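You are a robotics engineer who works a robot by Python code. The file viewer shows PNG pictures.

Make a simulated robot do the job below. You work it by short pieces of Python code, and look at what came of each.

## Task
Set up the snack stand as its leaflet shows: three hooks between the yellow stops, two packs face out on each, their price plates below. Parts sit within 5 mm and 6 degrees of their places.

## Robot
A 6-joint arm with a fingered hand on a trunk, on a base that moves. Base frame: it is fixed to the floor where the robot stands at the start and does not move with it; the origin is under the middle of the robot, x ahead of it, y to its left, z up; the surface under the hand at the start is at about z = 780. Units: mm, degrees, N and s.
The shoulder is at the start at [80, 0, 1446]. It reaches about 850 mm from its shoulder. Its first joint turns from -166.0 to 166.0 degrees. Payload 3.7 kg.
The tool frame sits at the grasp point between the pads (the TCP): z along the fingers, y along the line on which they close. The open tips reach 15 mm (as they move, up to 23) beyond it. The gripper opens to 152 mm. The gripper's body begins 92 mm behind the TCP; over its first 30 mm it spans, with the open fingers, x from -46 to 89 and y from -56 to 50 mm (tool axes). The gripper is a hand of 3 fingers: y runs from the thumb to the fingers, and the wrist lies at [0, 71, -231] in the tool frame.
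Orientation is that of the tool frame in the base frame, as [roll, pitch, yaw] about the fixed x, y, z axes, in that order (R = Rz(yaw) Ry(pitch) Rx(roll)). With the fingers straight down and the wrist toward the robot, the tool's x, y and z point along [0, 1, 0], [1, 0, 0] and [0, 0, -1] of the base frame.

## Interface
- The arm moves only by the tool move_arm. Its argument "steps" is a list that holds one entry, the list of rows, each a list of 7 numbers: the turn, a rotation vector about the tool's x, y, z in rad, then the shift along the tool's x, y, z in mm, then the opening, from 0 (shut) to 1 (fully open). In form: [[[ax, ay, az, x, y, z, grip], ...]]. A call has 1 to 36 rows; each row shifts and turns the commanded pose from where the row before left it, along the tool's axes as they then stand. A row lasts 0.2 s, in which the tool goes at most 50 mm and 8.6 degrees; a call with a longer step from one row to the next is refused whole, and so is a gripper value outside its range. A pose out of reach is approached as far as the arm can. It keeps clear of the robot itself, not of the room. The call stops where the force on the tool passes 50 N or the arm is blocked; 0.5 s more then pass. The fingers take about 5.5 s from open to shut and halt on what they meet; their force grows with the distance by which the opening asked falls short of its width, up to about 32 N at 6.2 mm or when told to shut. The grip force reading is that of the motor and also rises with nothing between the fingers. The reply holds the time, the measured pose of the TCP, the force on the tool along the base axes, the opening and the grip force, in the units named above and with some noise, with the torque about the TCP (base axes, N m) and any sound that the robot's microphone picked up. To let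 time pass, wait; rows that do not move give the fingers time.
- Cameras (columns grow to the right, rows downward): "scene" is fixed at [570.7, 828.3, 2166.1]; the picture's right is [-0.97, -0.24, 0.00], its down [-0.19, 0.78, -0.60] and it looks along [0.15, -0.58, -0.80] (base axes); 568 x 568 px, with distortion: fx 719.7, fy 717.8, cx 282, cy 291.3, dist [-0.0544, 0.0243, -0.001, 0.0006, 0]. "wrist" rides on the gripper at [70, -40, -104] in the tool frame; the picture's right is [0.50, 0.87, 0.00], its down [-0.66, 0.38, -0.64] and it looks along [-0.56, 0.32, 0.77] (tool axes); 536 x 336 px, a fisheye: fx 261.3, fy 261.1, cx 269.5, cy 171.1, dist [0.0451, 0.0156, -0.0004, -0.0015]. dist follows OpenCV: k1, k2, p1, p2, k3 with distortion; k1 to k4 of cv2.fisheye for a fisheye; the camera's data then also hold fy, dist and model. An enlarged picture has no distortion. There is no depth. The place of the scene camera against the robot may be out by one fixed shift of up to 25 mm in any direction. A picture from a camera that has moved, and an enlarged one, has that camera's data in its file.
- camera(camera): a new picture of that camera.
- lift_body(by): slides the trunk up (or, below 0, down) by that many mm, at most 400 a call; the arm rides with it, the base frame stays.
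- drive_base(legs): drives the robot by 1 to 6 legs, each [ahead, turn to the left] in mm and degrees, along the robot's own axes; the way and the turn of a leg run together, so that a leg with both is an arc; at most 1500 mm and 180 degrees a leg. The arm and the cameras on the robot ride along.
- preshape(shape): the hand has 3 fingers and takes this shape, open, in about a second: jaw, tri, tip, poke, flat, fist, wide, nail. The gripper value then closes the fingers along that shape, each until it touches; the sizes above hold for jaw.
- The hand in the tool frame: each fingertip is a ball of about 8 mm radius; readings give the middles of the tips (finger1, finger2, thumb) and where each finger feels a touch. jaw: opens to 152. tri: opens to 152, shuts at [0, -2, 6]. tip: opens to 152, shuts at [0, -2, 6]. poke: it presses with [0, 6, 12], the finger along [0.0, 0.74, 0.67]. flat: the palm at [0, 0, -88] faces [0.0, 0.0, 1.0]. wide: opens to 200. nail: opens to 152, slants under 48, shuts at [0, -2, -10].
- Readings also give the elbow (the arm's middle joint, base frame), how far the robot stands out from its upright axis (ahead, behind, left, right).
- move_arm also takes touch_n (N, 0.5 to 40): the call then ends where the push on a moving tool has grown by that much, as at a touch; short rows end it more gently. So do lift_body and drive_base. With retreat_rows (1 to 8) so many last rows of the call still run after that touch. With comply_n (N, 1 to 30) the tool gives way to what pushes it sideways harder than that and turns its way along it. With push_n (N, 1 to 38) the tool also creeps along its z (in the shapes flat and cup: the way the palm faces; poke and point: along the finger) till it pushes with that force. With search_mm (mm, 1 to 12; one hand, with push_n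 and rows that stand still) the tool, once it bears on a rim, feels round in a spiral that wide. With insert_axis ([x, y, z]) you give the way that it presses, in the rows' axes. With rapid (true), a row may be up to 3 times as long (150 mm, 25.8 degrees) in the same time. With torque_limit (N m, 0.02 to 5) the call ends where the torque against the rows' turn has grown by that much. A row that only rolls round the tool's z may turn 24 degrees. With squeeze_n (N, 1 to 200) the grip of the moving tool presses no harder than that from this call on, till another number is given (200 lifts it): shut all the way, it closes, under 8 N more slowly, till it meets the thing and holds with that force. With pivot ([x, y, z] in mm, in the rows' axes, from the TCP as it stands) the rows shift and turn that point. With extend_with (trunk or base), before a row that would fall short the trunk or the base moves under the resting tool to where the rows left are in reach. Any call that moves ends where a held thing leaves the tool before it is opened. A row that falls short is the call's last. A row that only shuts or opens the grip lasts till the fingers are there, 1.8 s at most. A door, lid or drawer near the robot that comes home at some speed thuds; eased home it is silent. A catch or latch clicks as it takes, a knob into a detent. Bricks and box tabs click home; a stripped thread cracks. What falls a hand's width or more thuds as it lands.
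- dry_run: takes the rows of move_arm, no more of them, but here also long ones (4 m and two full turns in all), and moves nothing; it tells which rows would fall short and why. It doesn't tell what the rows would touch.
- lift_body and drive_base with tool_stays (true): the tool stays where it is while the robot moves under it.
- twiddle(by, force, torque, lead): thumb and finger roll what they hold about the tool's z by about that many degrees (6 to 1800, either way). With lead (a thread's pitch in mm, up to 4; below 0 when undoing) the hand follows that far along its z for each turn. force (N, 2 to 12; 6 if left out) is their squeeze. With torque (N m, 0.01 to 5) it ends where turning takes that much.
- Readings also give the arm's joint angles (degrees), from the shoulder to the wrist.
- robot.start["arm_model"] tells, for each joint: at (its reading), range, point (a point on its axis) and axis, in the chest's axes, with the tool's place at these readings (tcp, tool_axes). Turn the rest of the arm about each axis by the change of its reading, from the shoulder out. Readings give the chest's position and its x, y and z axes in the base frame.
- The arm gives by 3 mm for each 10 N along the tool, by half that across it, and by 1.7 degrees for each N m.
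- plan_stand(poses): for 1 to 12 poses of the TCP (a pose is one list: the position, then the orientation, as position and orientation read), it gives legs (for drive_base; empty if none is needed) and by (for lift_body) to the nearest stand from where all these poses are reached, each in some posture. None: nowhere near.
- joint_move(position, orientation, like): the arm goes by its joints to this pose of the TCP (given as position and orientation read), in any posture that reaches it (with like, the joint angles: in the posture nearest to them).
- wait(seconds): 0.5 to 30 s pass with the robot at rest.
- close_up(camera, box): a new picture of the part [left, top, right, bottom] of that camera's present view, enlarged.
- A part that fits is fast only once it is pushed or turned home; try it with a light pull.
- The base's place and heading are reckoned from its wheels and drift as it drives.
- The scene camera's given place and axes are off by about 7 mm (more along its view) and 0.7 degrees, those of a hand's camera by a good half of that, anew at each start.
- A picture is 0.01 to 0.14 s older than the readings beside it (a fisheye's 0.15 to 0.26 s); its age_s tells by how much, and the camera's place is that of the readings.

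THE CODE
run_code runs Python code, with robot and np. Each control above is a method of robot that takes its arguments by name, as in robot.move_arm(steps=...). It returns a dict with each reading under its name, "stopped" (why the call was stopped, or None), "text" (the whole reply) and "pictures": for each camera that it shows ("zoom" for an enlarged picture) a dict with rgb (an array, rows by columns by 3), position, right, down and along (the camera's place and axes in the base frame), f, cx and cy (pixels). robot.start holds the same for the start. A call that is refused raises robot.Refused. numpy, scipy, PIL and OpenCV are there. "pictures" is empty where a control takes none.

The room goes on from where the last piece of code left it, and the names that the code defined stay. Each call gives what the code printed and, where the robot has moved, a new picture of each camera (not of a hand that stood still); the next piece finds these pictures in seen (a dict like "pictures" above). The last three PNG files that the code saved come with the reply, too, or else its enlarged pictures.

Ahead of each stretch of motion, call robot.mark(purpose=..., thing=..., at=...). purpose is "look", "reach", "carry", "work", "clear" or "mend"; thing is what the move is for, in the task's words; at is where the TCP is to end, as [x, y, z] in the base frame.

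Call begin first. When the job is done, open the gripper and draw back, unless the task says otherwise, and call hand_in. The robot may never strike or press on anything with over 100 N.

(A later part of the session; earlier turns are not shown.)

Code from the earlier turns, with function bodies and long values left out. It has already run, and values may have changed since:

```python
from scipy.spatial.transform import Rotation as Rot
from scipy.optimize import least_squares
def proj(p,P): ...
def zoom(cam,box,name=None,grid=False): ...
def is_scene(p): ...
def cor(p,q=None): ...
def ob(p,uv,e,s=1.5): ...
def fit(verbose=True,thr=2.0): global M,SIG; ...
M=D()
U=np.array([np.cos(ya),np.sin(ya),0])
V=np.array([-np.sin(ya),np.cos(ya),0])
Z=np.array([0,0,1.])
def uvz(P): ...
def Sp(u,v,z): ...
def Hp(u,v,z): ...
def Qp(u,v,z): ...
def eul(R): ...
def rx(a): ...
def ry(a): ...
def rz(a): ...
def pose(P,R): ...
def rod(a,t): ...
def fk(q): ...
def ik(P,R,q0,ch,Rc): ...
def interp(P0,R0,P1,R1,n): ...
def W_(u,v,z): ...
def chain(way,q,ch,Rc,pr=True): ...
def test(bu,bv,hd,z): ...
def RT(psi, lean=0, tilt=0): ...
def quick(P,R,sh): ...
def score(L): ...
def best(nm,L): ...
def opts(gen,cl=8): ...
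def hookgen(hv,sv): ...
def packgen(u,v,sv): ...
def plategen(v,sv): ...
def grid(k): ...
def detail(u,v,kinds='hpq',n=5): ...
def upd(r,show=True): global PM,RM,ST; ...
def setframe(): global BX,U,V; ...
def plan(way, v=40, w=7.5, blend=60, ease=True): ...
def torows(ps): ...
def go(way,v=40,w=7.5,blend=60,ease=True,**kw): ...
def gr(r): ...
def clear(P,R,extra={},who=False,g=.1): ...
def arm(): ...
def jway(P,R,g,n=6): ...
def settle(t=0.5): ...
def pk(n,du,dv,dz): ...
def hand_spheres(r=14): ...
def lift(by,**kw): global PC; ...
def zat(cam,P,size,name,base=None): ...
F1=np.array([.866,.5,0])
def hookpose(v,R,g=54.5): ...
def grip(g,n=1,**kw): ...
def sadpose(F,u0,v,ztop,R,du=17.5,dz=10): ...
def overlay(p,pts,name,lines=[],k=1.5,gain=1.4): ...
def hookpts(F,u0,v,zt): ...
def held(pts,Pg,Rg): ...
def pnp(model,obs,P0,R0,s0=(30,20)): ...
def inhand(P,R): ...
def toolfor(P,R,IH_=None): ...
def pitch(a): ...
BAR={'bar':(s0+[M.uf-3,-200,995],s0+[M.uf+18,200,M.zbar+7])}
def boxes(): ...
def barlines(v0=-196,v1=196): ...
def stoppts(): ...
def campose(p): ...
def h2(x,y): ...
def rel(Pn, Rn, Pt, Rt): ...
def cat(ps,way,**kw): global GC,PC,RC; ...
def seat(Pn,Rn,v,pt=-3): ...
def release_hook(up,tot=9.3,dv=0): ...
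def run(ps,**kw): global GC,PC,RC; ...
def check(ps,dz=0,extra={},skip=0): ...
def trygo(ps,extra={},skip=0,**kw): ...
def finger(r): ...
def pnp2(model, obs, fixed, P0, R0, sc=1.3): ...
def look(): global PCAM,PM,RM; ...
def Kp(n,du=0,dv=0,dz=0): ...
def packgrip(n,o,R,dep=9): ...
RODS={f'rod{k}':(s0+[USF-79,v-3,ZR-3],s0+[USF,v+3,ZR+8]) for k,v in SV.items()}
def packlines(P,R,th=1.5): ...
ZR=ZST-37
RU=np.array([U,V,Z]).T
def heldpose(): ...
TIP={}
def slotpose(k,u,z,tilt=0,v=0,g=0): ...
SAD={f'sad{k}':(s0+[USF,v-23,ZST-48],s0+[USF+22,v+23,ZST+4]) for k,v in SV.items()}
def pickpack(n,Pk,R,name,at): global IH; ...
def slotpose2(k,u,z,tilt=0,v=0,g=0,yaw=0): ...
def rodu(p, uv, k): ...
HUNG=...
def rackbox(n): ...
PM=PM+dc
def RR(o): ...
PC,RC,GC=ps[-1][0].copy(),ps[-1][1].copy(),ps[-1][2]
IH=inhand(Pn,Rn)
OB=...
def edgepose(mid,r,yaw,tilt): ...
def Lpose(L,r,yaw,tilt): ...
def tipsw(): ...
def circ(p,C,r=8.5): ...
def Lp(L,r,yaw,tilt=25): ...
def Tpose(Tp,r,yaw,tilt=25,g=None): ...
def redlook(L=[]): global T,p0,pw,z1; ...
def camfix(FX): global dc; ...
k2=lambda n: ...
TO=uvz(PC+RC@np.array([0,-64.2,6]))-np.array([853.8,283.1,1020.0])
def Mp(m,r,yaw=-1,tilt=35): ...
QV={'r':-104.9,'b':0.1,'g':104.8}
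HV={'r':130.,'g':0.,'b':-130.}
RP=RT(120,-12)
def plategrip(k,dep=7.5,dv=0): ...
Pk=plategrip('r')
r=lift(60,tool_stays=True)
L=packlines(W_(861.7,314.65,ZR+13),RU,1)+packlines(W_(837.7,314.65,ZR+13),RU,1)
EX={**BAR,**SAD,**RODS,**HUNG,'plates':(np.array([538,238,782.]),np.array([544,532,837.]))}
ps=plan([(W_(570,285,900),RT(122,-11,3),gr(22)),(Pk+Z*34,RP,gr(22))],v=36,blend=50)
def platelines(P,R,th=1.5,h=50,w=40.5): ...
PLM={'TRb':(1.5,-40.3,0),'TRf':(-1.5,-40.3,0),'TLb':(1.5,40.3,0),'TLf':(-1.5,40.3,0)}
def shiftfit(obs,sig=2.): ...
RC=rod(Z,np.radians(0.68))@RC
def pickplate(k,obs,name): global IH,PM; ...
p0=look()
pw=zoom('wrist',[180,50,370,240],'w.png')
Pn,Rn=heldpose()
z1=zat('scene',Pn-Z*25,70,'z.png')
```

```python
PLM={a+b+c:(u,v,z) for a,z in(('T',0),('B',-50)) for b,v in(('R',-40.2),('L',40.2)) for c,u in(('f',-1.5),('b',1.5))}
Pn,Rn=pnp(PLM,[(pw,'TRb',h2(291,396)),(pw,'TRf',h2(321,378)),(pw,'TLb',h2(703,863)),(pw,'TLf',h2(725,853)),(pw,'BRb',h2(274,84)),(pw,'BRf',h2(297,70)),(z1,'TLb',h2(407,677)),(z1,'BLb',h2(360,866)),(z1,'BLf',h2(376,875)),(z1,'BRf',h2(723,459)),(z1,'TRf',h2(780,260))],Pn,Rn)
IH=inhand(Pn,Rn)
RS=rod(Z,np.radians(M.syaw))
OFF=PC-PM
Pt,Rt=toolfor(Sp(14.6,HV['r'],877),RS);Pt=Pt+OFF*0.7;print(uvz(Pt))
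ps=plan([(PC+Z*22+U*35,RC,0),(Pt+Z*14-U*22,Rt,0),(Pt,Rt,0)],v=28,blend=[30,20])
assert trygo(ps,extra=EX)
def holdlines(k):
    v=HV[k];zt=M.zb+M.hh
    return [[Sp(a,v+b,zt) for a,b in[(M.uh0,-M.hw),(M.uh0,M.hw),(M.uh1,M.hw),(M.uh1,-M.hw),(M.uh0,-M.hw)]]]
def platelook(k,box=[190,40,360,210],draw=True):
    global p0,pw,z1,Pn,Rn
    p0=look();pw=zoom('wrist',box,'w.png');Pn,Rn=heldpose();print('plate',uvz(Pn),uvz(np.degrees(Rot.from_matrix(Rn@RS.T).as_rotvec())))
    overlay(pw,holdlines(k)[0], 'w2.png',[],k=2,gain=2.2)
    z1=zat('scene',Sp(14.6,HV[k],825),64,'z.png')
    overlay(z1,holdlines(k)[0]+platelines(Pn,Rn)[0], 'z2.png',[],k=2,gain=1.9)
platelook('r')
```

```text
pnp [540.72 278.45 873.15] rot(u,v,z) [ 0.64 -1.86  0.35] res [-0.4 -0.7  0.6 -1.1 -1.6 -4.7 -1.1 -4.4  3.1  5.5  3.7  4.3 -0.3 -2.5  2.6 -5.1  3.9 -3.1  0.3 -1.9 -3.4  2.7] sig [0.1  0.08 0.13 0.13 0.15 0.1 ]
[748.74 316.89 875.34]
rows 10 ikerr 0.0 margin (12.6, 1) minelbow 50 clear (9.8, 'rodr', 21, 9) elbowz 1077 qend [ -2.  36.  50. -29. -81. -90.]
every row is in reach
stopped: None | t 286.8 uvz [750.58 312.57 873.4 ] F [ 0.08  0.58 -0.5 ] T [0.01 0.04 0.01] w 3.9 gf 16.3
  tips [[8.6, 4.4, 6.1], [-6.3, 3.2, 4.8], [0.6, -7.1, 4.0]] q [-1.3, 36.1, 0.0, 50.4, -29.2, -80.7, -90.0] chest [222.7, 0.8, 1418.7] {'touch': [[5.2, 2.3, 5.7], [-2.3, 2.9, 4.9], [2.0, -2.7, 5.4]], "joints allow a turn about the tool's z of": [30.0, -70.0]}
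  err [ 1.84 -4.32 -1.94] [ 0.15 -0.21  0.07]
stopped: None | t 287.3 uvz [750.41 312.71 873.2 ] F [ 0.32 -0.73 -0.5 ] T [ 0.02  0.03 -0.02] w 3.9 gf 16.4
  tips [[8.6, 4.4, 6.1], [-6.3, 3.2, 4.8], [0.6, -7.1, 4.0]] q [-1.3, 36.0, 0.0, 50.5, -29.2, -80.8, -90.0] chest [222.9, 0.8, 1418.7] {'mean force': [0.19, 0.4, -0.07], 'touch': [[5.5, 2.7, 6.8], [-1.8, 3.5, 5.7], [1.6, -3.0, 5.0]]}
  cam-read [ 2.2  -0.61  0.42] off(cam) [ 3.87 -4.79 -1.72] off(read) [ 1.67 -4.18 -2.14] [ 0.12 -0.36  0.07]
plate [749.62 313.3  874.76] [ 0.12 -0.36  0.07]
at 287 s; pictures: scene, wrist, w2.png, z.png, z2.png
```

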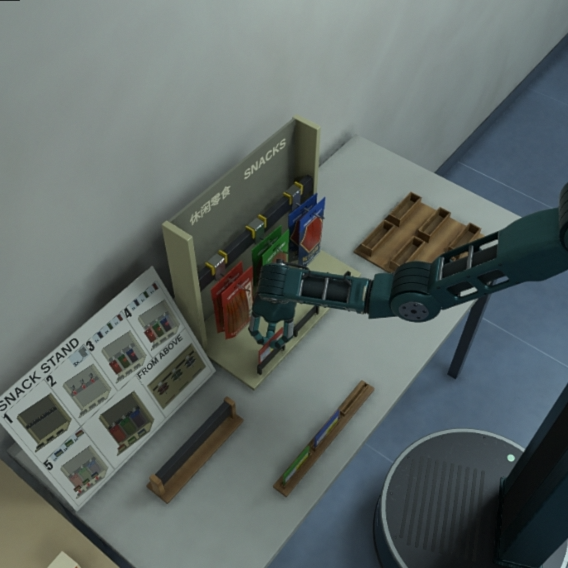

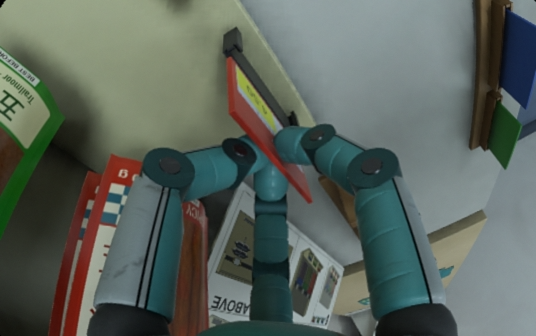

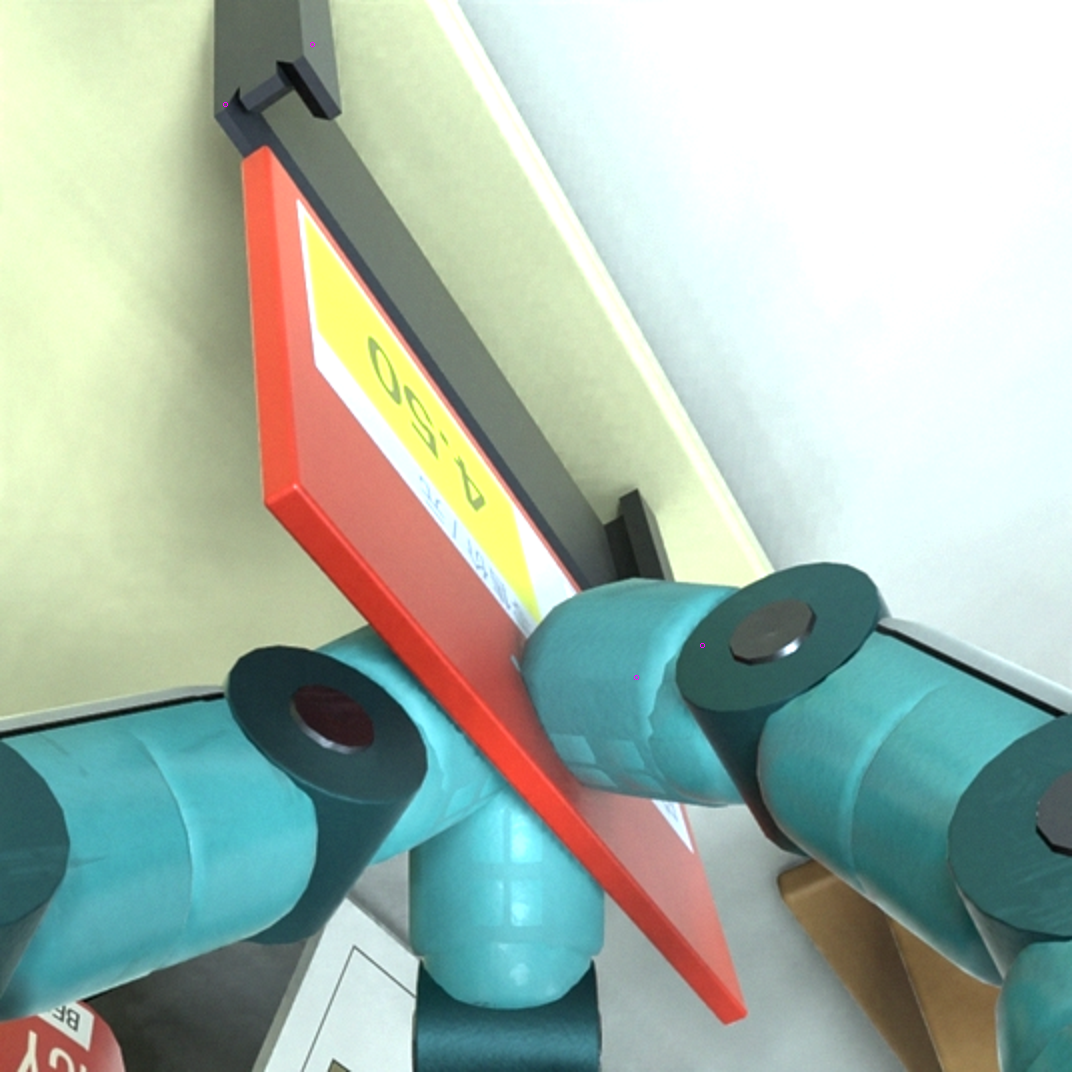

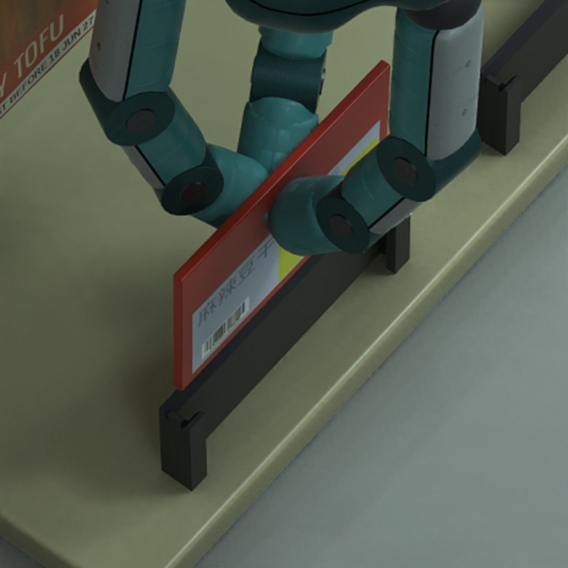

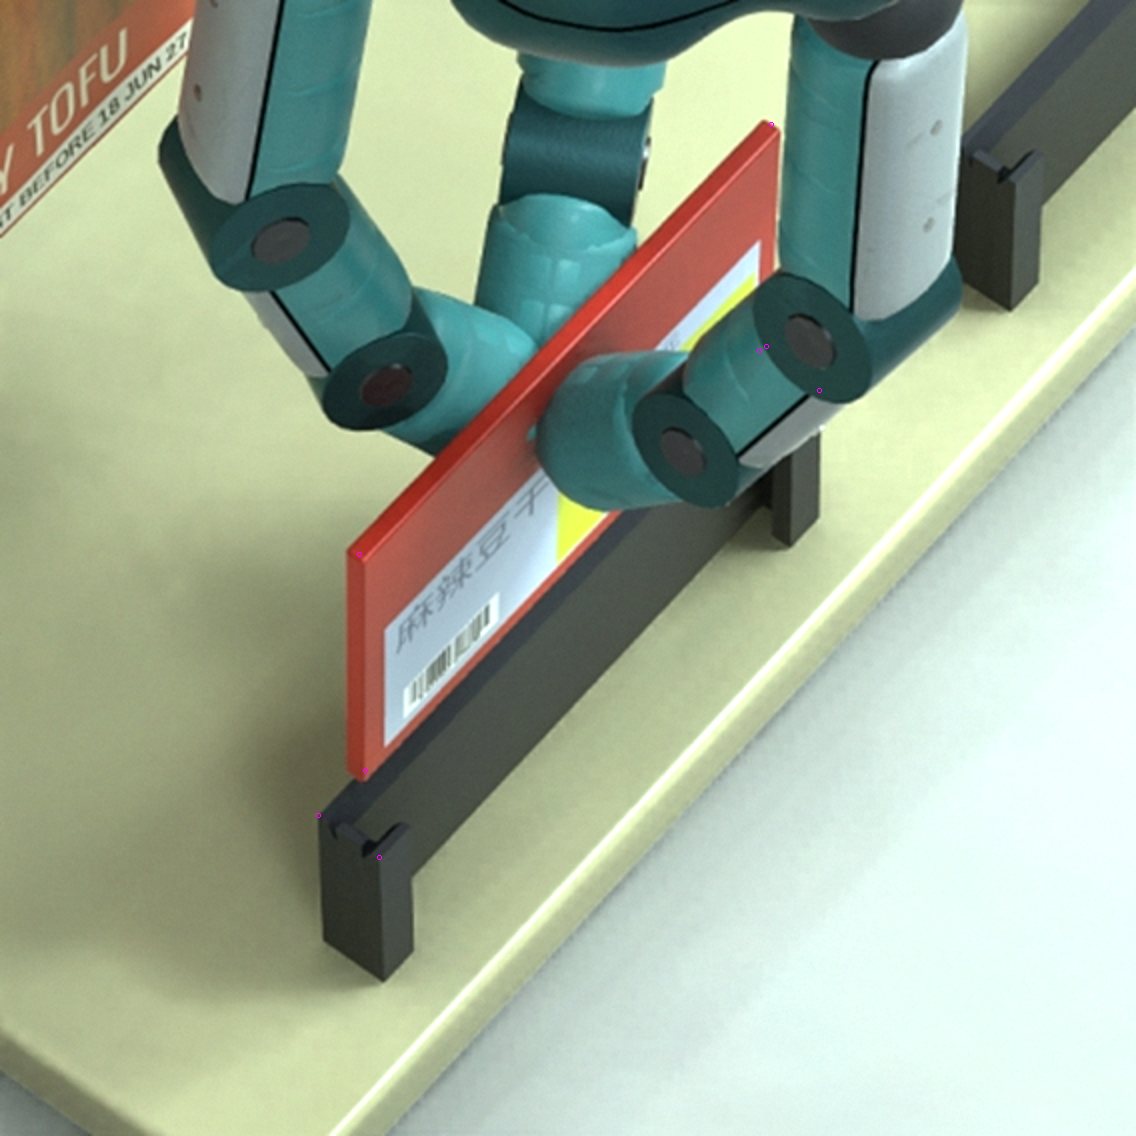

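```python
PD=np.array([1.55,40.3,50.5,6.0])
def plm(n,D): return np.array([D[0]*(1 if n[2]=='b' else -1),D[1]*(1 if n[1]=='L' else -1),0 if n[0]=='T' else -D[2]])
def hpt(k,n,D):
    v={'L':M.hw,'R':-M.hw,'l':M.hw-D[3],'r':-M.hw+D[3]}[n[1]]
    return Sp(M.uh1 if n[2]=='b' else M.uh0,HV[k]+v,M.zb+(M.hh if n[0]=='T' else 0))
def platefit(k,po,ho,freeD=False):
    global PD
    cw,cs=cor(pw),cor(z1)
    def res(x):
        R=Rot.from_rotvec(np.radians(x[3:6])).as_matrix()@Rn;P=Pn+x[:3];d=x[6:9];ds=x[9:12];D=PD+x[12:16]
        pr=lambda w,X:proj(cw,X-d) if w=='w' else proj(cs,X-ds)
        return np.concatenate([pr(w,P+R@plm(n,D))-h2(*uv) for w,n,uv in po]+[pr(w,hpt(k,n,D))-h2(*uv) for w,n,uv in ho]+[x[:3]/20,x[3:6]/3,d/4,ds/0.6,x[12:]/(2 if freeD else .02)])
    s=least_squares(res,np.zeros(16));x=s.x;PD=PD+x[12:]
    R=Rot.from_rotvec(np.radians(x[3:6])).as_matrix()@Rn;P=Pn+x[:3]
    C=Sp((M.uh0+M.uh1)/2,HV[k],M.zb)
    print('res',s.fun[:-16].round(1),'\ncam',uvz(x[6:9]),'sc',uvz(x[9:12]),'D',PD)
    print('bottom centre - holder floor centre',uvz(P-R[:,2]*PD[2]-C),'rot',uvz(np.degrees(Rot.from_matrix(R@RS.T).as_rotvec())))
    return P,R,x[6:9]
Pf,Rf,dc=platefit('r',[('w','TRb',(264,505)),('w','TRf',(298,485)),('w','TLb',(724,1025)),('w','TLf',(748,1015)),('w','BRb',(243,160)),('w','BRf',(268,144)),('s','TLb',(346,548)),('s','TLf',(365,561)),('s','BLb',(347,772)),('s','BLf',(365,783)),('s','TRb',(764,118)),('s','TRf',(781,129))],
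 [('w','TRb',(214,117)),('w','TRf',(303,55)),('w','Trf',(342,113)),('w','Blf',(638,489)),('s','TLb',(320,817)),('s','TLf',(379,858)),('s','BLf',(384,982)),('s','BLb',(323,940)),('s','BRf',(821,518)),('s','Brf',(791,548)),('s','Blf',(414,950))],True)
```

```text
res [-0.1  0.  -0.2 -0.   0.1  0.3  0.1  0.2 -0.   0.1 -0.  -0.4  0.3  0.3 -0.3  0.   0.3 -0.6 -0.1 -0.  -0.3  0.2 -0.1  0.6  1.1 -0.2  0.1  0.8 -0.8 -0.  -0.3 -1.  -0.2 -0.8  0.4 -0.5  0.3  0.   1.1  0.4 -1.3  0.1 -0.2  0.  -0.   0.3] 
cam [-0.96  0.12 -1.57] sc [ 0.09  0.03 -0.16] D [ 1.39 40.73 52.49  5.88]
bottom centre - holder floor centre [ 2.68 -1.1  35.31] rot [ 0.05 -1.41 -0.21]
at 287 s; pictures: none, as the robot has not moved
```

```python
def HC(k,h): return Sp((M.uh0+M.uh1)/2,HV[k],M.zb+PD[2]+h)
PM=PM+dc;IH=inhand(Pf,Rf)
Pt,Rt=rel(Pf,Rf,HC('r',31.8),RS)
r=run(plan([(Pt,Rt,0)],v=2.5,ease=False),touch_n=3)
platelook('r',[190,30,360,200])
```

```text
stopped: None | t 288.0 uvz [748.92 316.43 870.1 ] F [-0.41  0.7  -0.4 ] T [ 0.02 -0.01  0.02] w 3.9 gf 15.5
  tips [[8.6, 4.4, 6.1], [-6.3, 3.2, 4.8], [0.6, -7.1, 4.0]] q [-1.2, 37.7, 0.0, 46.9, -28.8, -80.2, -89.8] chest [222.9, 0.8, 1418.7] {'touch': [[4.8, 3.1, 6.3], [-1.8, 3.0, 4.5], [0.2, -2.6, 5.3]], "joints allow a turn about the tool's z of": [20.0, -70.0]}
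  err [ 1.61 -1.62 -1.67] [-0.05 -0.16 -0.11]
stopped: None | t 288.5 uvz [748.46 316.23 870.  ] F [-0.21 -0.53  0.3 ] T [ 0.01  0.03 -0.03] w 3.9 gf 15.9
  tips [[8.6, 4.4, 6.1], [-6.3, 3.2, 4.8], [0.6, -7.1, 4.0]] q [-1.2, 37.6, 0.0, 47.0, -28.8, -80.3, -89.8] chest [222.7, 0.8, 1418.7] {'mean force': [0.02, -0.71, -0.06], 'touch': [[4.6, 2.8, 6.1], [-1.9, 3.1, 4.9], [1.7, -2.7, 4.5]]}
  cam-read [ 2.44 -2.8   1.22] off(cam) [ 3.59 -4.62 -0.55] off(read) [ 1.15 -1.82 -1.77] [-0.02 -0.22 -0.14]
plate [747.74 314.52 873.59] [-0.14  0.14 -0.2 ]
at 289 s; pictures: scene, wrist, w2.png, z.png, z2.png
```

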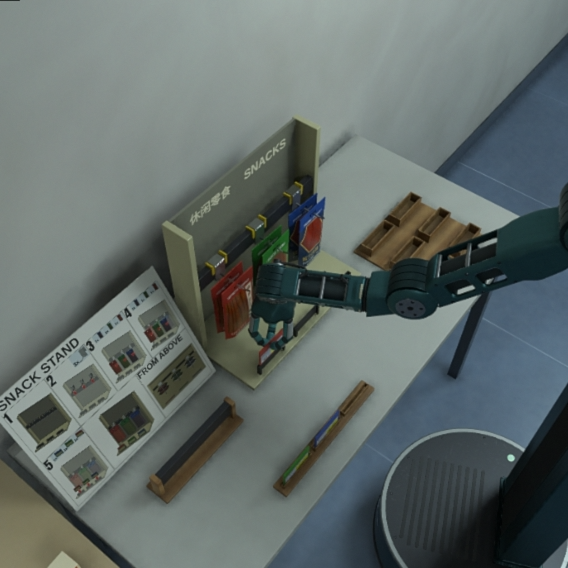

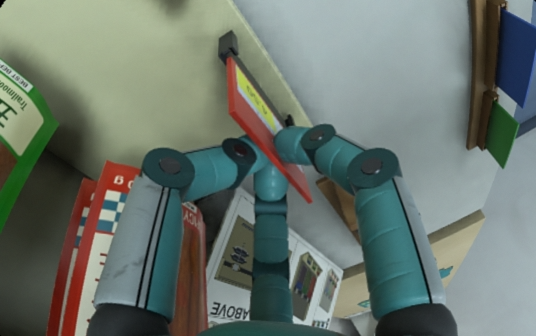

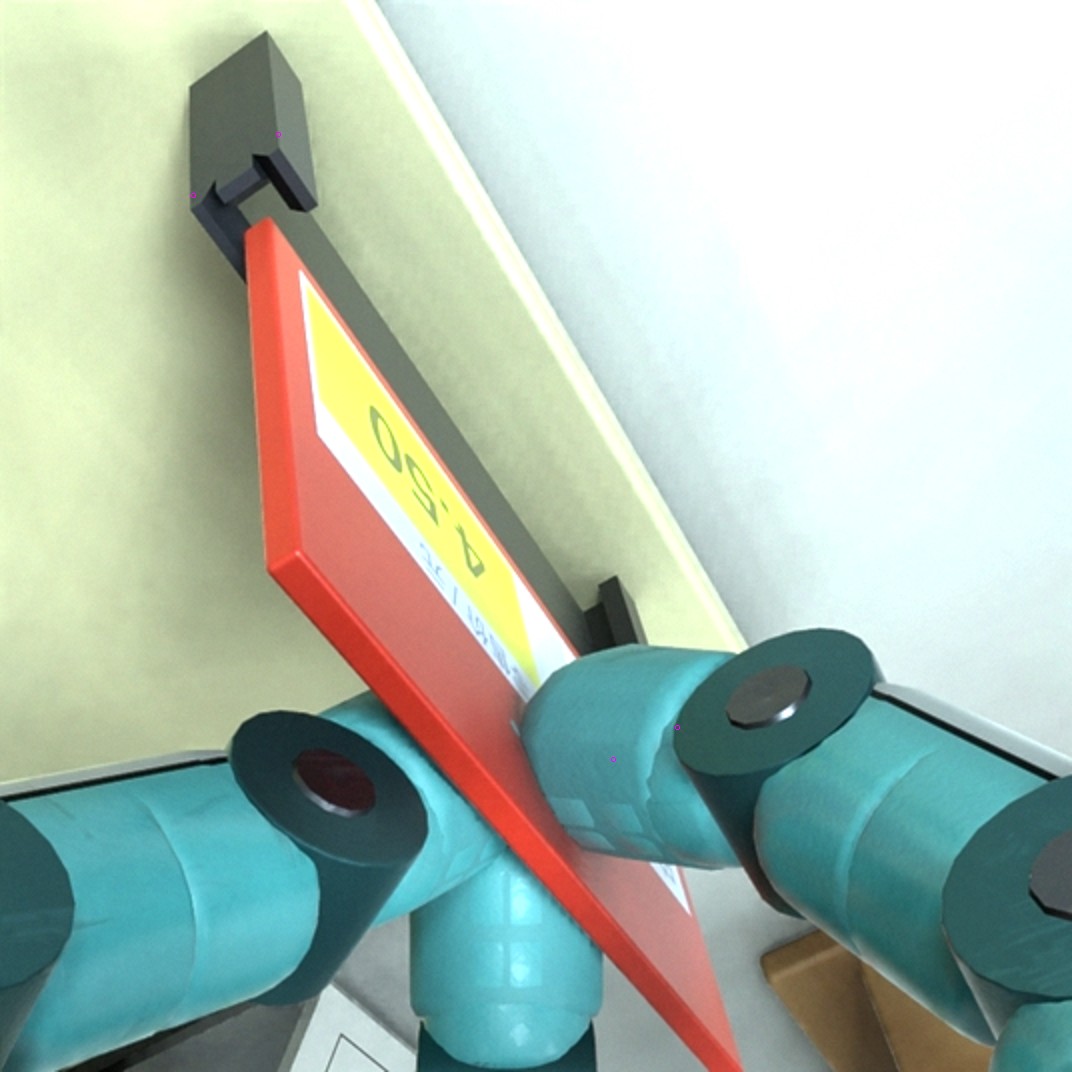

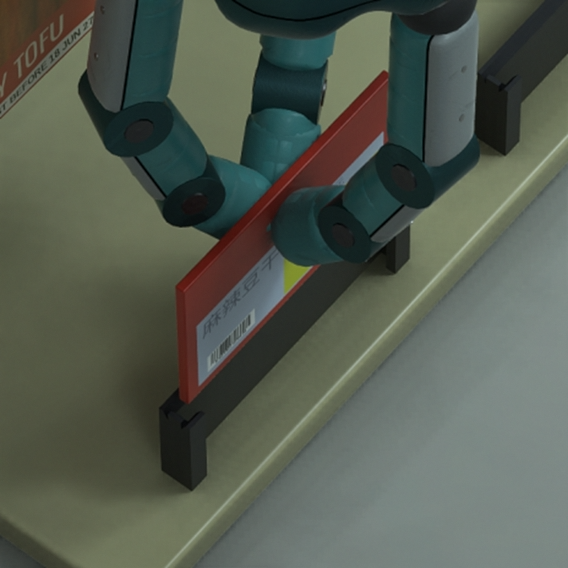

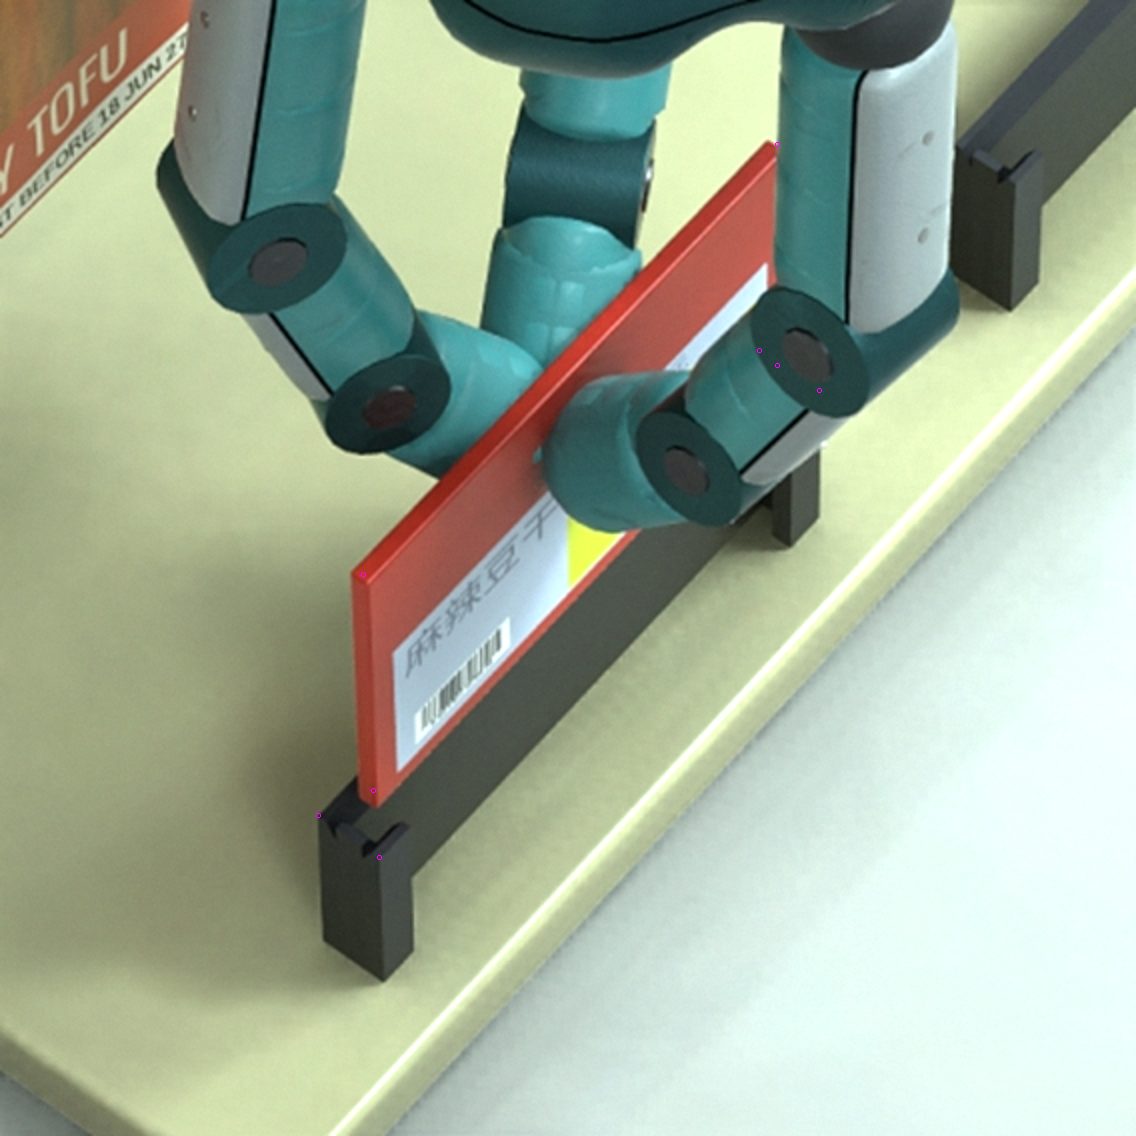

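```python
HS_r=[('s','TLb',(320,817)),('s','TLf',(379,858)),('s','BLf',(384,982)),('s','BLb',(323,940)),('s','BRf',(821,518)),('s','Brf',(791,548)),('s','Blf',(414,950))]
Pf,Rf,dc=platefit('r',[('w','TRb',(267,571)),('w','TRf',(300,551)),('w','BRb',(245,232)),('w','BRf',(270,216)),('s','TLb',(351,571)),('s','TLf',(370,584)),('s','BLb',(359,797)),('s','BLf',(377,808)),('s','TRb',(769,139))],
 [('w','TRb',(190,209)),('w','TRf',(278,148)),('w','Trf',(318,206)),('w','Blf',(616,575)),('w','BRb',(189,86)),('w','BRf',(267,31))]+HS_r)
e=uvz(Pf-Rf[:,2]*PD[2]-Sp((M.uh0+M.uh1)/2,HV['r'],M.zb))
assert abs(e[0])<1.5 and abs(e[1])<1.5
def insert(k):
    global PM
    PM=PM+dc
    h0=(Pf-HC(k,0))[2]
    ps=[(*rel(Pf,Rf,HC(k,h),RS),0) for h in [x for x in (33,30.8,29,27,24.5,21,17,13,9,5.5,3,1.5,0.3,-0.7,-1.7) if x<h0-0.8]]
    robot.mark(purpose='carry',thing={'r':'red','g':'green','b':'blue'}[k]+' price plate',at=list(ps[-2][0]))
    z0=ST['position'][2]
    r=run(ps,touch_n=3);print('went down',z0-r['position'][2],'of',h0)
insert('r')
platelook('r',[190,50,370,230])
```

```text
res [ 0.   0.   0.4 -0.  -0.1  0.1 -0.2 -0.3  0.4 -0.2 -0.2 -0.6  0.3 -0.1 -0.1  0.4 -0.7  0.4  0.7  0.5 -0.   0.6 -1.  -0.5  0.3 -0.1  0.7 -0.2 -0.7 -0.3 -0.2 -0.7  0.4 -0.4  0.3  0.1  1.1  0.5 -1.3  0.2 -0.2  0.1 -0.   0.4] 
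cam [-0.3  -0.07 -2.63] sc [ 0.09  0.03 -0.11] D [ 1.39 40.73 52.49  5.88]
bottom centre - holder floor centre [ 0.23 -0.34 32.68] rot [ 0.06 -0.19 -0.16]
stopped: None | t 291.6 uvz [750.31 314.96 837.1 ] F [-0.2 -0.3  1.5] T [-0.02 -0.01  0.  ] w 3.9 gf 16.5
  tips [[8.6, 4.4, 6.1], [-6.3, 3.2, 4.8], [0.6, -7.1, 4.0]] q [-1.0, 41.7, 0.0, 31.5, -29.7, -70.2, -84.4] chest [222.6, 0.8, 1418.7] {'touch': [[4.9, 2.8, 5.9], [-1.9, 3.0, 5.8], None], "joints allow a turn about the tool's z of": [0.0, -70.0]}
  err [ 3.07 -3.49 -0.28] [ 0.44 -0.1  -0.24]
went down 32.89999999999998 of 32.6789002599279
stopped: None | t 292.1 uvz [749.93 315.34 837.1 ] F [-0.27 -0.88  2.6 ] T [-0.    0.03  0.04] w 3.9 gf 16.5
  tips [[8.6, 4.4, 6.1], [-6.3, 3.2, 4.8], [0.6, -7.1, 4.0]] q [-1.1, 41.7, 0.0, 31.3, -29.8, -70.1, -84.2] chest [222.3, 0.7, 1418.7] {'mean force': [0.3, -0.36, 2.25], 'touch': [[5.0, 3.8, 6.4], [-1.5, 3.4, 5.8], None]}
  cam-read [ 0.01 -1.35  0.87] off(cam) [ 2.7  -4.46  0.59] off(read) [ 2.69 -3.11 -0.28] [ 0.49 -0.17 -0.3 ]
plate [746.79 315.06 840.37] [ 0.31  0.38 -0.21]
at 292 s; pictures: scene, wrist, w2.png, z.png, z2.png
```

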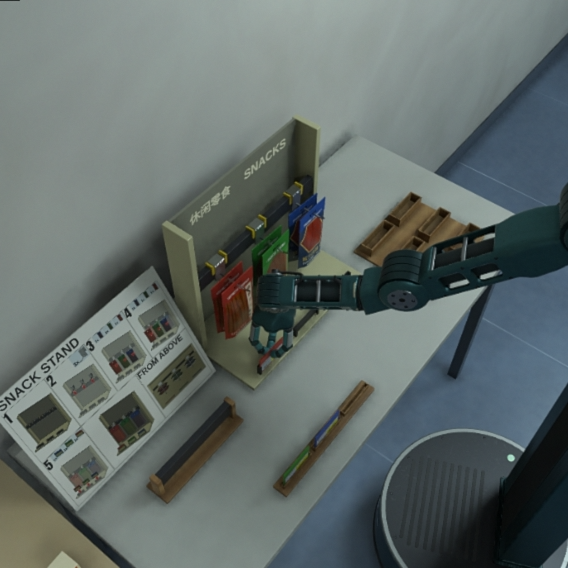

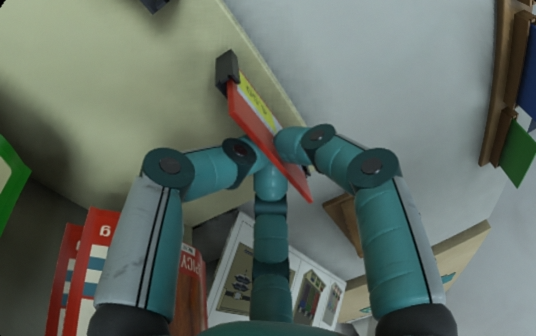

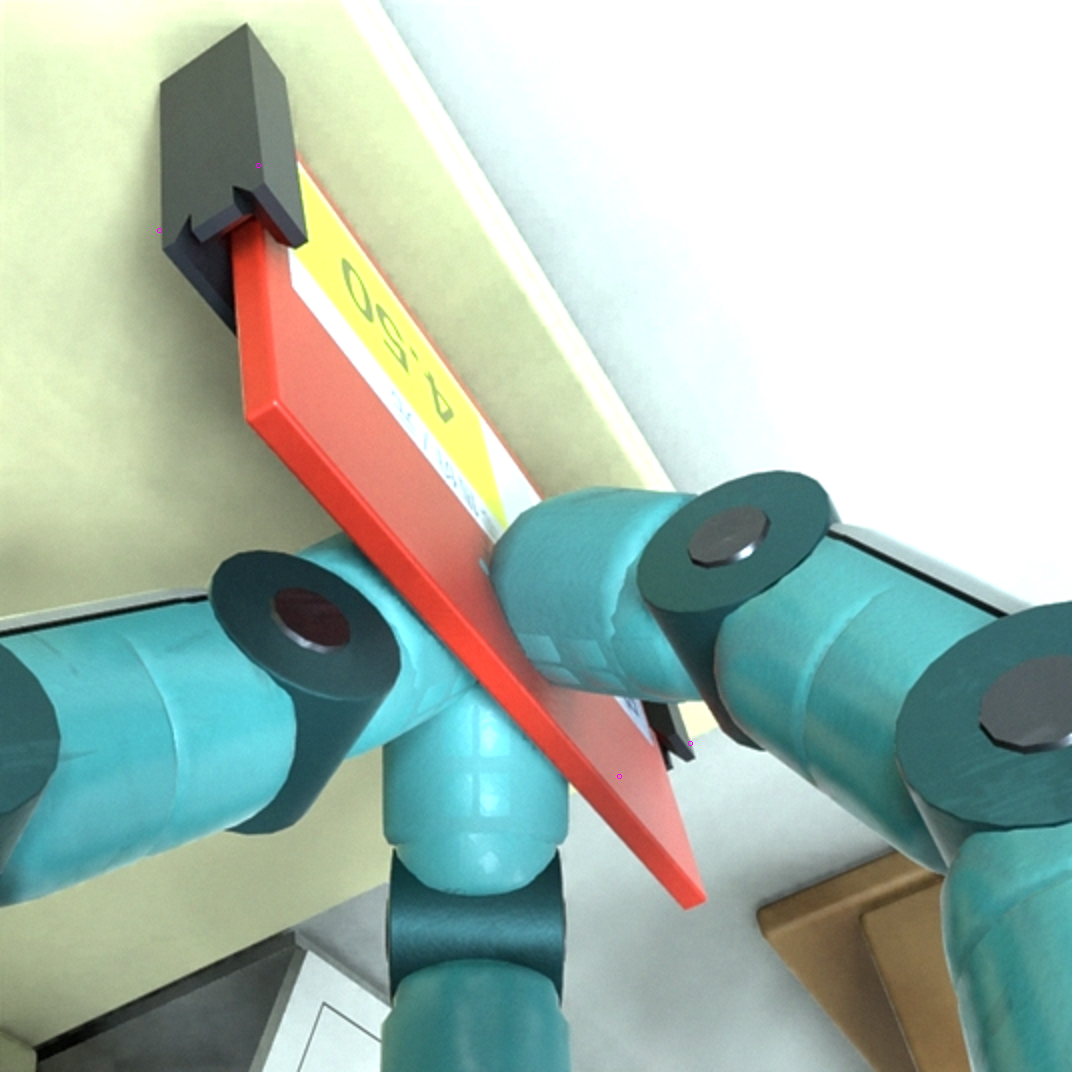

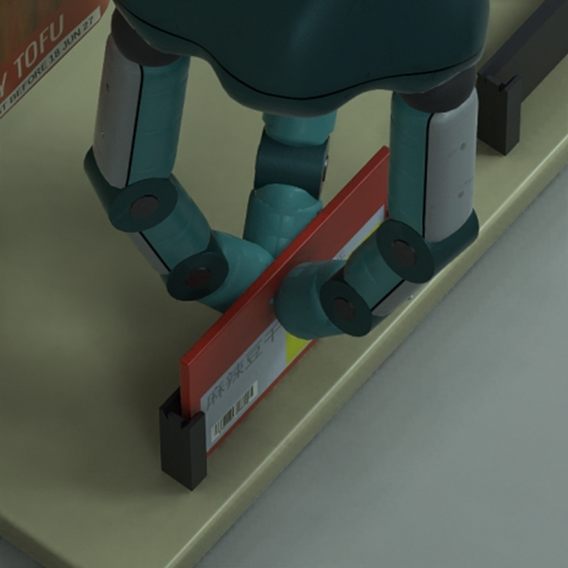

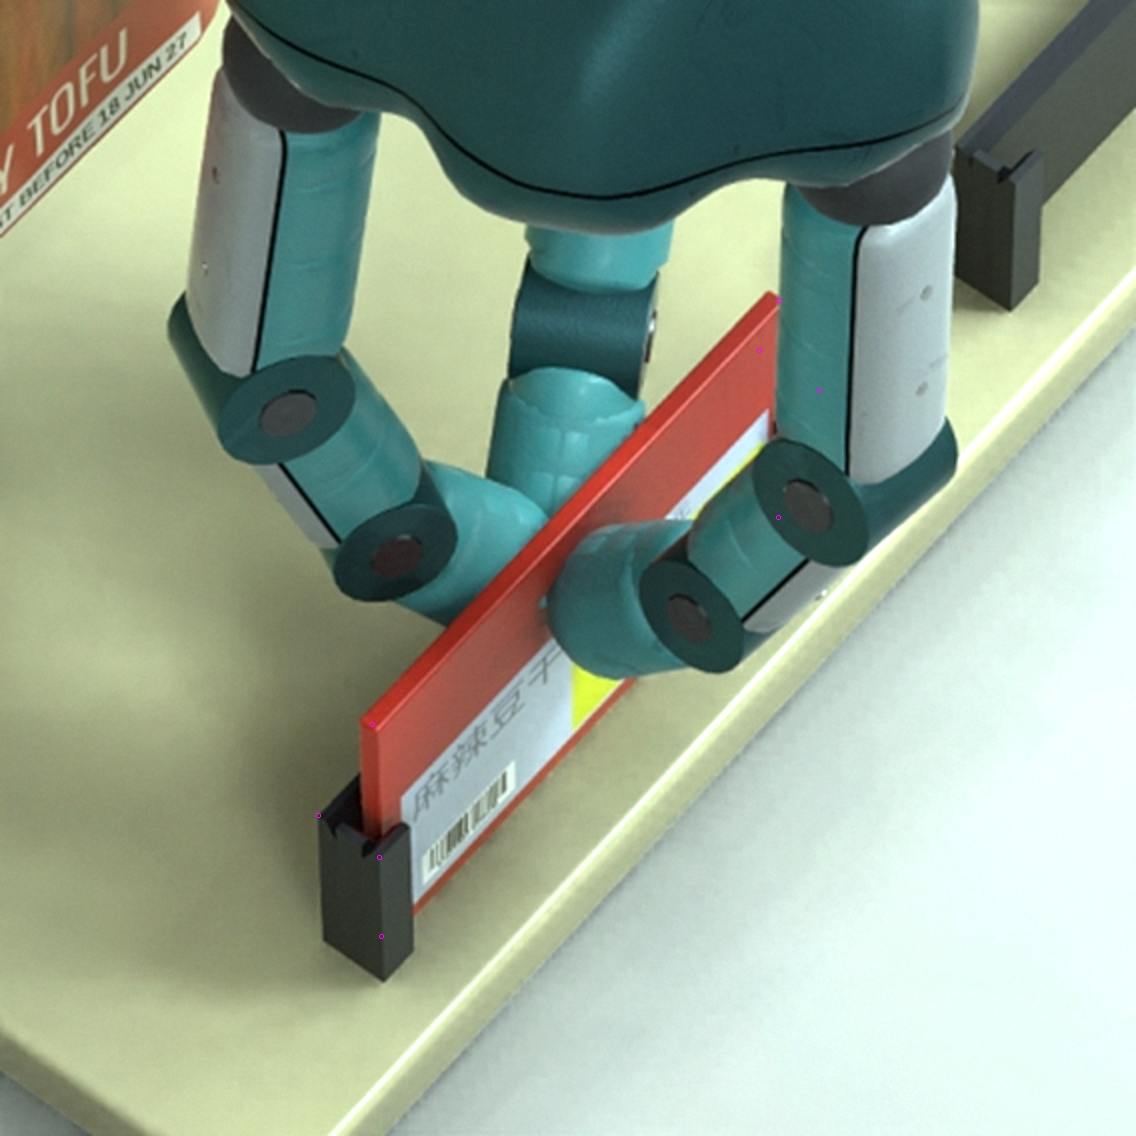

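```python
hc=uvz(Hp(0,0,800));print(hc)
EX={**BAR,**SAD,**RODS,**HUNG,'plates':(np.array([538,343,782.]),np.array([544,532,837.])),'hookrack':(np.array([hc[0]-22,hc[1]-125,782.]),np.array([hc[0]+42,hc[1]+125,860.]))}
robot.mark(purpose='clear',thing='red price plate',at=list(PC+Z*30))
grip(gr(16))
Pk=plategrip('g');OF0=W_(-1.5,3.2,1.0)
ps1=plan([(PC+Z*38,RC,gr(19)),(W_(570,470,895),RT(122,-12),gr(22)),(Pk+Z*34+OF0,RP,gr(22))],v=30,blend=[14,30])
print([uvz(p[0]).round(0).tolist() for p in ps1[:4]])
robot.mark(purpose='reach',thing='green price plate',at=list(Pk))
assert trygo(ps1,extra=EX)
p0=look()
pw=zoom('wrist',[180,30,370,220],'w.png')
overlay(pw,platelines(Qp(0,QV['g'],836.3),RU)[0], 'w2.png',[],k=2)
```

```text
[720.76 584.95 800.  ]
stopped: None | t 293.2 uvz [748.46 316.23 835.4 ] F [-1.34  0.08  0.  ] T [ 0.01 -0.02  0.02] w 16.0 gf 0.1
  tips [[15.5, 7.5, 7.2], [-15.3, 7.3, 6.3], [0.5, -20.3, 8.5]] q [-1.1, 41.7, 0.0, 31.1, -29.8, -70.0, -84.1] chest [223.0, 0.7, 1418.6] {'mean force': [0.01, 0.37, 2.67], "joints allow a turn about the tool's z of": [0.0, -70.0]}
  err [ 1.22 -2.22 -1.98] [ 0.48  0.03 -0.13]
[[747.0, 318.0, 847.0], [747.0, 319.0, 865.0], [730.0, 333.0, 877.0], [709.0, 351.0, 880.0]]
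rows 13 ikerr 0.0 margin (11.3, 10) minelbow 35 clear (7.9, 'rodr', 21, 1) elbowz 1125 qend [ -35.   26.   67.  -29. -102.  -63.]
every row is in reach
stopped: None | t 296.3 uvz [543.51 487.83 869.8 ] F [-0.26  0.87 -0.4 ] T [-0.02 -0.02  0.01] w 27.5 gf 0.1
  tips [[18.7, 11.2, 5.8], [-19.5, 10.6, 6.2], [-0.3, -22.0, 6.4]] q [-35.0, 25.3, 0.0, 68.7, -29.0, -102.4, -63.6] chest [222.6, 0.9, 1418.7] {"joints allow a turn about the tool's z of": [40.0, -100.0]}
  err [ 0.74 -3.85  0.13] [ 0.35 -0.07  0.09]
stopped: None | t 296.8 uvz [543.79 487.95 869.9 ] F [ 0.07 -0.41  0.6 ] T [-0.    0.03 -0.03] w 27.5 gf 0.1
  tips [[18.7, 11.2, 5.8], [-19.5, 10.6, 6.2], [-0.3, -22.0, 6.4]] q [-34.9, 25.3, 0.0, 68.7, -29.0, -102.4, -63.7] chest [222.7, 0.9, 1418.7] {'mean force': [0.11, 0.18, 0.0]}
  cam-read [ 0.02 -0.41 -0.19] off(cam) [ 1.04 -4.15  0.04] off(read) [ 1.01 -3.74  0.23] [ 0.46 -0.04  0.15]
at 297 s; pictures: scene, wrist, w.png, w2.png
```

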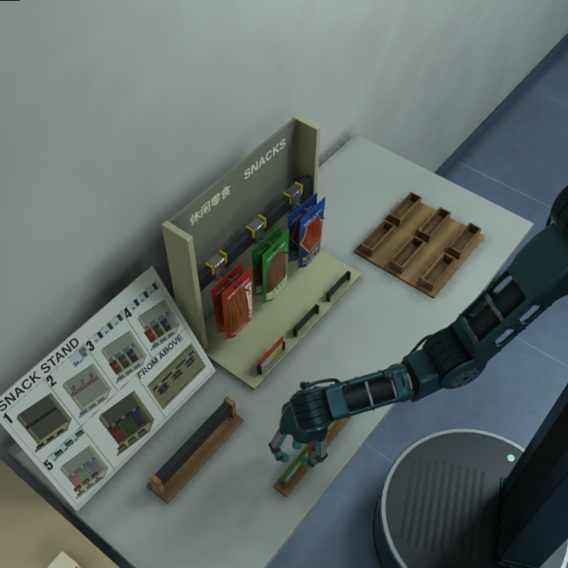

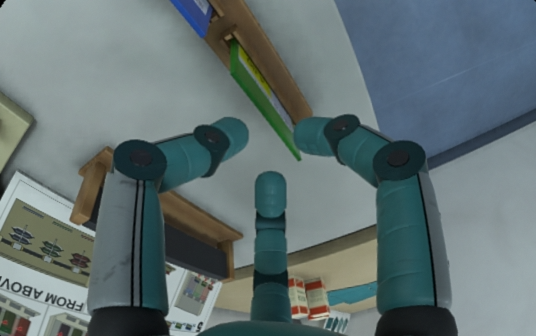

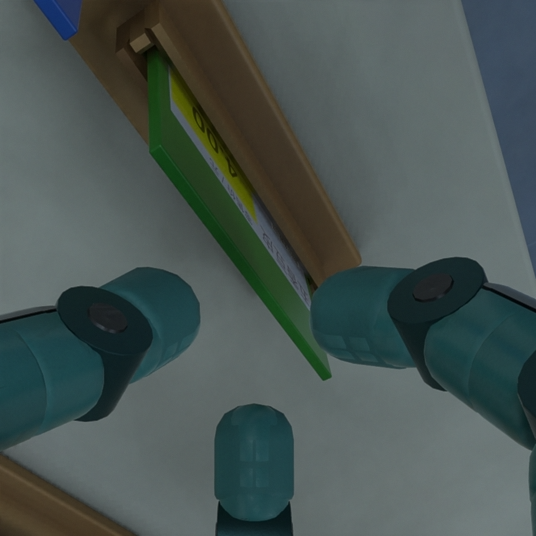

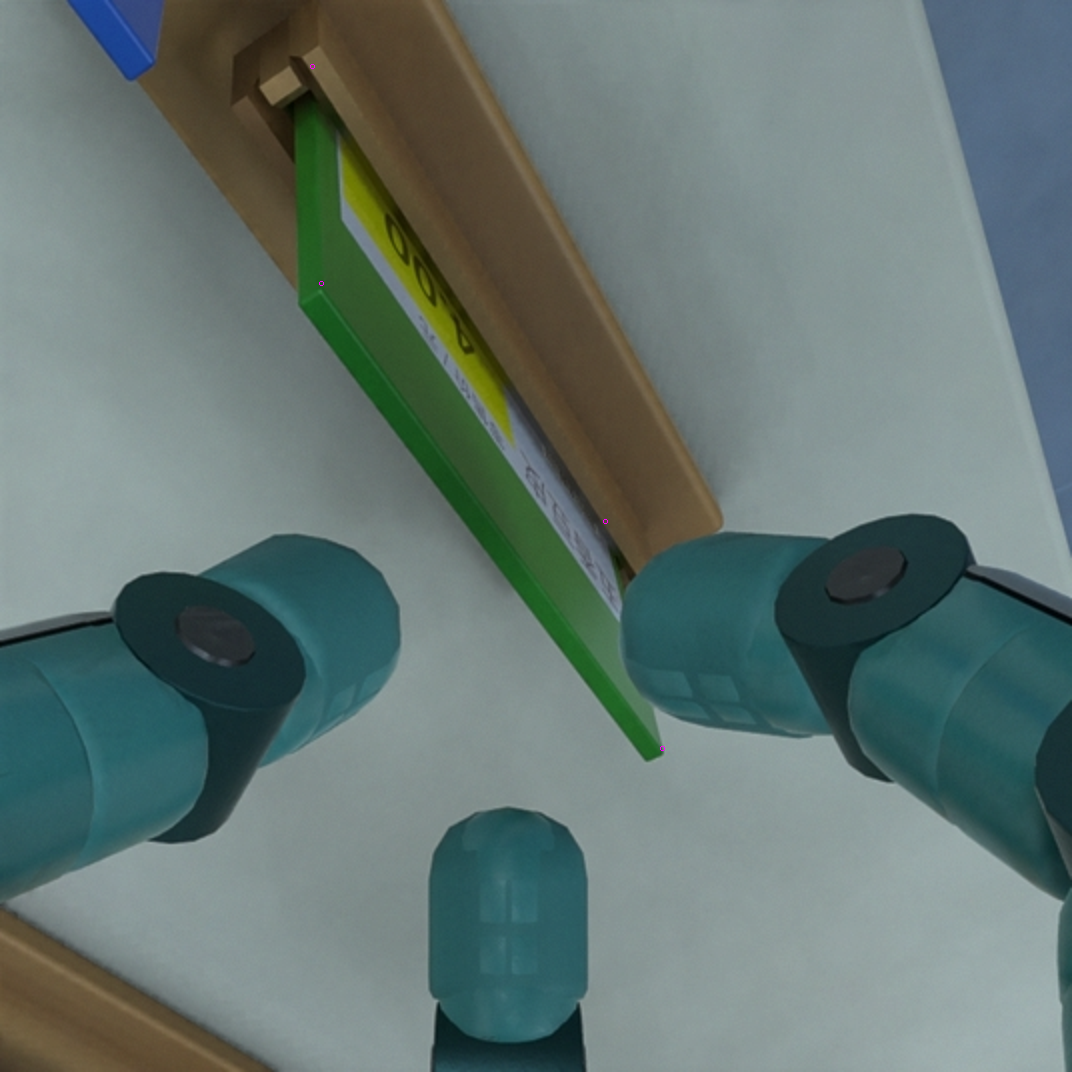

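```python
IHR=(IH[0].copy(),IH[1].copy())
def pickcarry(k,obs,name):
    global IH
    C=Qp(0,QV[k],836.3)
    dc=shiftfit([(C+RU@plm(n,PD),h2(*uv)) for n,uv in obs]);OFF=PC-(PM+dc);print('OFF',uvz(OFF))
    assert np.linalg.norm(dc)<6
    Pk=Qp(0,QV[k],836.3-6)-RP@(F1*2.8+[0,0,6])
    r=run(plan([(Pk+OFF+Z*16,RP,GC),(Pk+OFF,RP,GC)],v=14,blend=8));assert not r['bad']
    r=run([(PC,RC,0)]*3,squeeze_n=16);assert not r['bad'] and r['grip_width']>2
    IH=(IHR[0]+RP.T@(-Z*1.5),IHR[1])
    Pt,Rt=toolfor(HC(k,36.5),RS);Pt=Pt+W_(-2.6,4.2,2.3)
    robot.mark(purpose='carry',thing=name,at=list(toolfor(HC(k,0),RS)[0]))
    ps=plan([(PC+Z*20,RC,0)],v=8,ease=False)
    ps=cat(ps,[(PC+Z*62,RC,0),(Pt+Z*14-U*24,Rt,0),(Pt,Rt,0)],v=28,blend=[25,20])
    assert trygo(ps,extra={**BAR,**SAD,**RODS,**HUNG})
```

```text
at 297 s; pictures: none, as the robot has not moved
```

```python
def pickcarry(k,obs,name):
    global IH
    C=Qp(0,QV[k],836.3)
    dc=shiftfit([(C+RU@plm(n,PD),h2(*uv)) for n,uv in obs]);OFF=PC-(PM+dc);print('OFF',uvz(OFF))
    assert np.linalg.norm(dc)<6
    Pk=Qp(0,QV[k],836.3-6)-RP@(F1*2.8+[0,0,6])
    r=run(plan([(Pk+OFF+Z*16,RP,GC),(Pk+OFF,RP,GC)],v=14,blend=8));assert not r['bad']
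    r=run([(PC,RC,0)]*3,squeeze_n=16);assert not r['bad'] and r['grip_width']>2
    IH=(IHR[0]+RP.T@(-Z*1.5),IHR[1])
    Pt,Rt=toolfor(HC(k,36.5),RS);Pt=Pt+W_(-2.6,4.2,2.3)
    robot.mark(purpose='carry',thing=name,at=list(toolfor(HC(k,0),RS)[0]))
    ps=plan([(PC+Z*62,RC,0),(Pt+Z*14-U*26+V*10,Rt,0),(Pt,Rt,0)],v=26,blend=[26,20])
    print([uvz(p[0]-PC).round(0).tolist() for p in ps[:4]])
    assert trygo(ps,extra={**BAR,**SAD,**RODS,**HUNG})
pickcarry('g',[('TRb',(298,303)),('TRf',(322,289)),('TLb',(645,763)),('TLf',(664,754))],'green price plate')
platelook('g',[185,30,365,210])
```

```text
dc [-0.05 -0.52 -0.35] [-0.3  0.4 -0.2 -0.1  0.6 -0.5  0.1  0.  -0.1 -0.2 -0.2]
OFF [-0.99  4.66  0.3 ]
stopped: None | t 298.1 uvz [544.31 488.5  835.6 ] F [ 0.29 -0.42  0.  ] T [ 0.   -0.01 -0.01] w 27.5 gf 0.1
  tips [[18.7, 11.2, 5.8], [-19.5, 10.6, 6.2], [-0.3, -22.0, 6.4]] q [-34.9, 26.7, 0.0, 59.1, -28.3, -95.1, -59.7] chest [222.8, 1.0, 1418.7] {"joints allow a turn about the tool's z of": [240.0, -100.0]}
  err [ 1.23 -4.65 -0.87] [ 0.43 -0.02  0.1 ]
stopped: None | t 300.1 uvz [544.   488.47 835.1 ] F [ 0.05 -0.63 -0.9 ] T [-0.01  0.03 -0.01] w 2.3 gf 16.0
  tips [[8.3, 5.4, 5.0], [-6.4, 2.8, 5.3], [0.9, -7.2, 5.2]] q [-34.9, 26.7, 0.0, 59.0, -28.3, -95.1, -59.6] chest [222.7, 0.9, 1418.7] {'mean force': [-0.17, 0.0, 0.21], 'touch': [[4.7, 2.8, 4.7], None, None], "joints allow a turn about the tool's z of": [240.0, -100.0]}
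  err [ 0.91 -4.67 -1.37] [ 0.43 -0.02  0.1 ]
[[0.0, 0.0, 8.0], [0.0, 0.0, 25.0], [1.0, -2.0, 50.0], [12.0, -20.0, 61.0]]
rows 19 ikerr 0.0 margin (7.6, 3) minelbow 59 clear (8.3, 'rodg', 21, 18) elbowz 1105 qend [  13.   28.   66.  -26.  -82. -107.]
every row is in reach
stopped: None | t 304.3 uvz [750.06 185.16 875.4 ] F [ 0.21 -0.24 -0.4 ] T [ 0.04 -0.02  0.01] w 2.3 gf 16.2
  tips [[8.3, 5.4, 5.0], [-6.4, 2.8, 5.3], [0.9, -7.2, 5.2]] q [14.0, 27.9, 0.0, 65.9, -25.8, -80.9, -108.0] chest [222.9, 0.8, 1418.7] {'touch': [[4.8, 2.3, 3.8], None, None], "joints allow a turn about the tool's z of": [60.0, -50.0]}
  err [ 2.38 -2.43 -1.58] [ 0.11 -0.1   0.23]
stopped: None | t 304.8 uvz [749.89 185.31 875.6 ] F [0.33 0.25 0.2 ] T [ 0.02 -0.04  0.  ] w 2.3 gf 16.2
  tips [[8.3, 5.4, 5.0], [-6.4, 2.8, 5.3], [0.9, -7.2, 5.2]] q [14.0, 27.8, 0.0, 66.1, -25.9, -81.0, -107.9] chest [222.9, 0.8, 1418.7] {'mean force': [0.22, 0.14, -0.07], 'touch': [[4.6, 3.5, 5.0], None, None]}
  cam-read [ 2.21 -1.96 -0.07] off(cam) [ 4.41 -4.24 -1.44] off(read) [ 2.2  -2.28 -1.38] [ 0.06 -0.19  0.12]
plate [748.85 184.4  876.39] [ 0.06 -0.19  0.12]
at 305 s; pictures: scene, wrist, w2.png, z.png, z2.png
```

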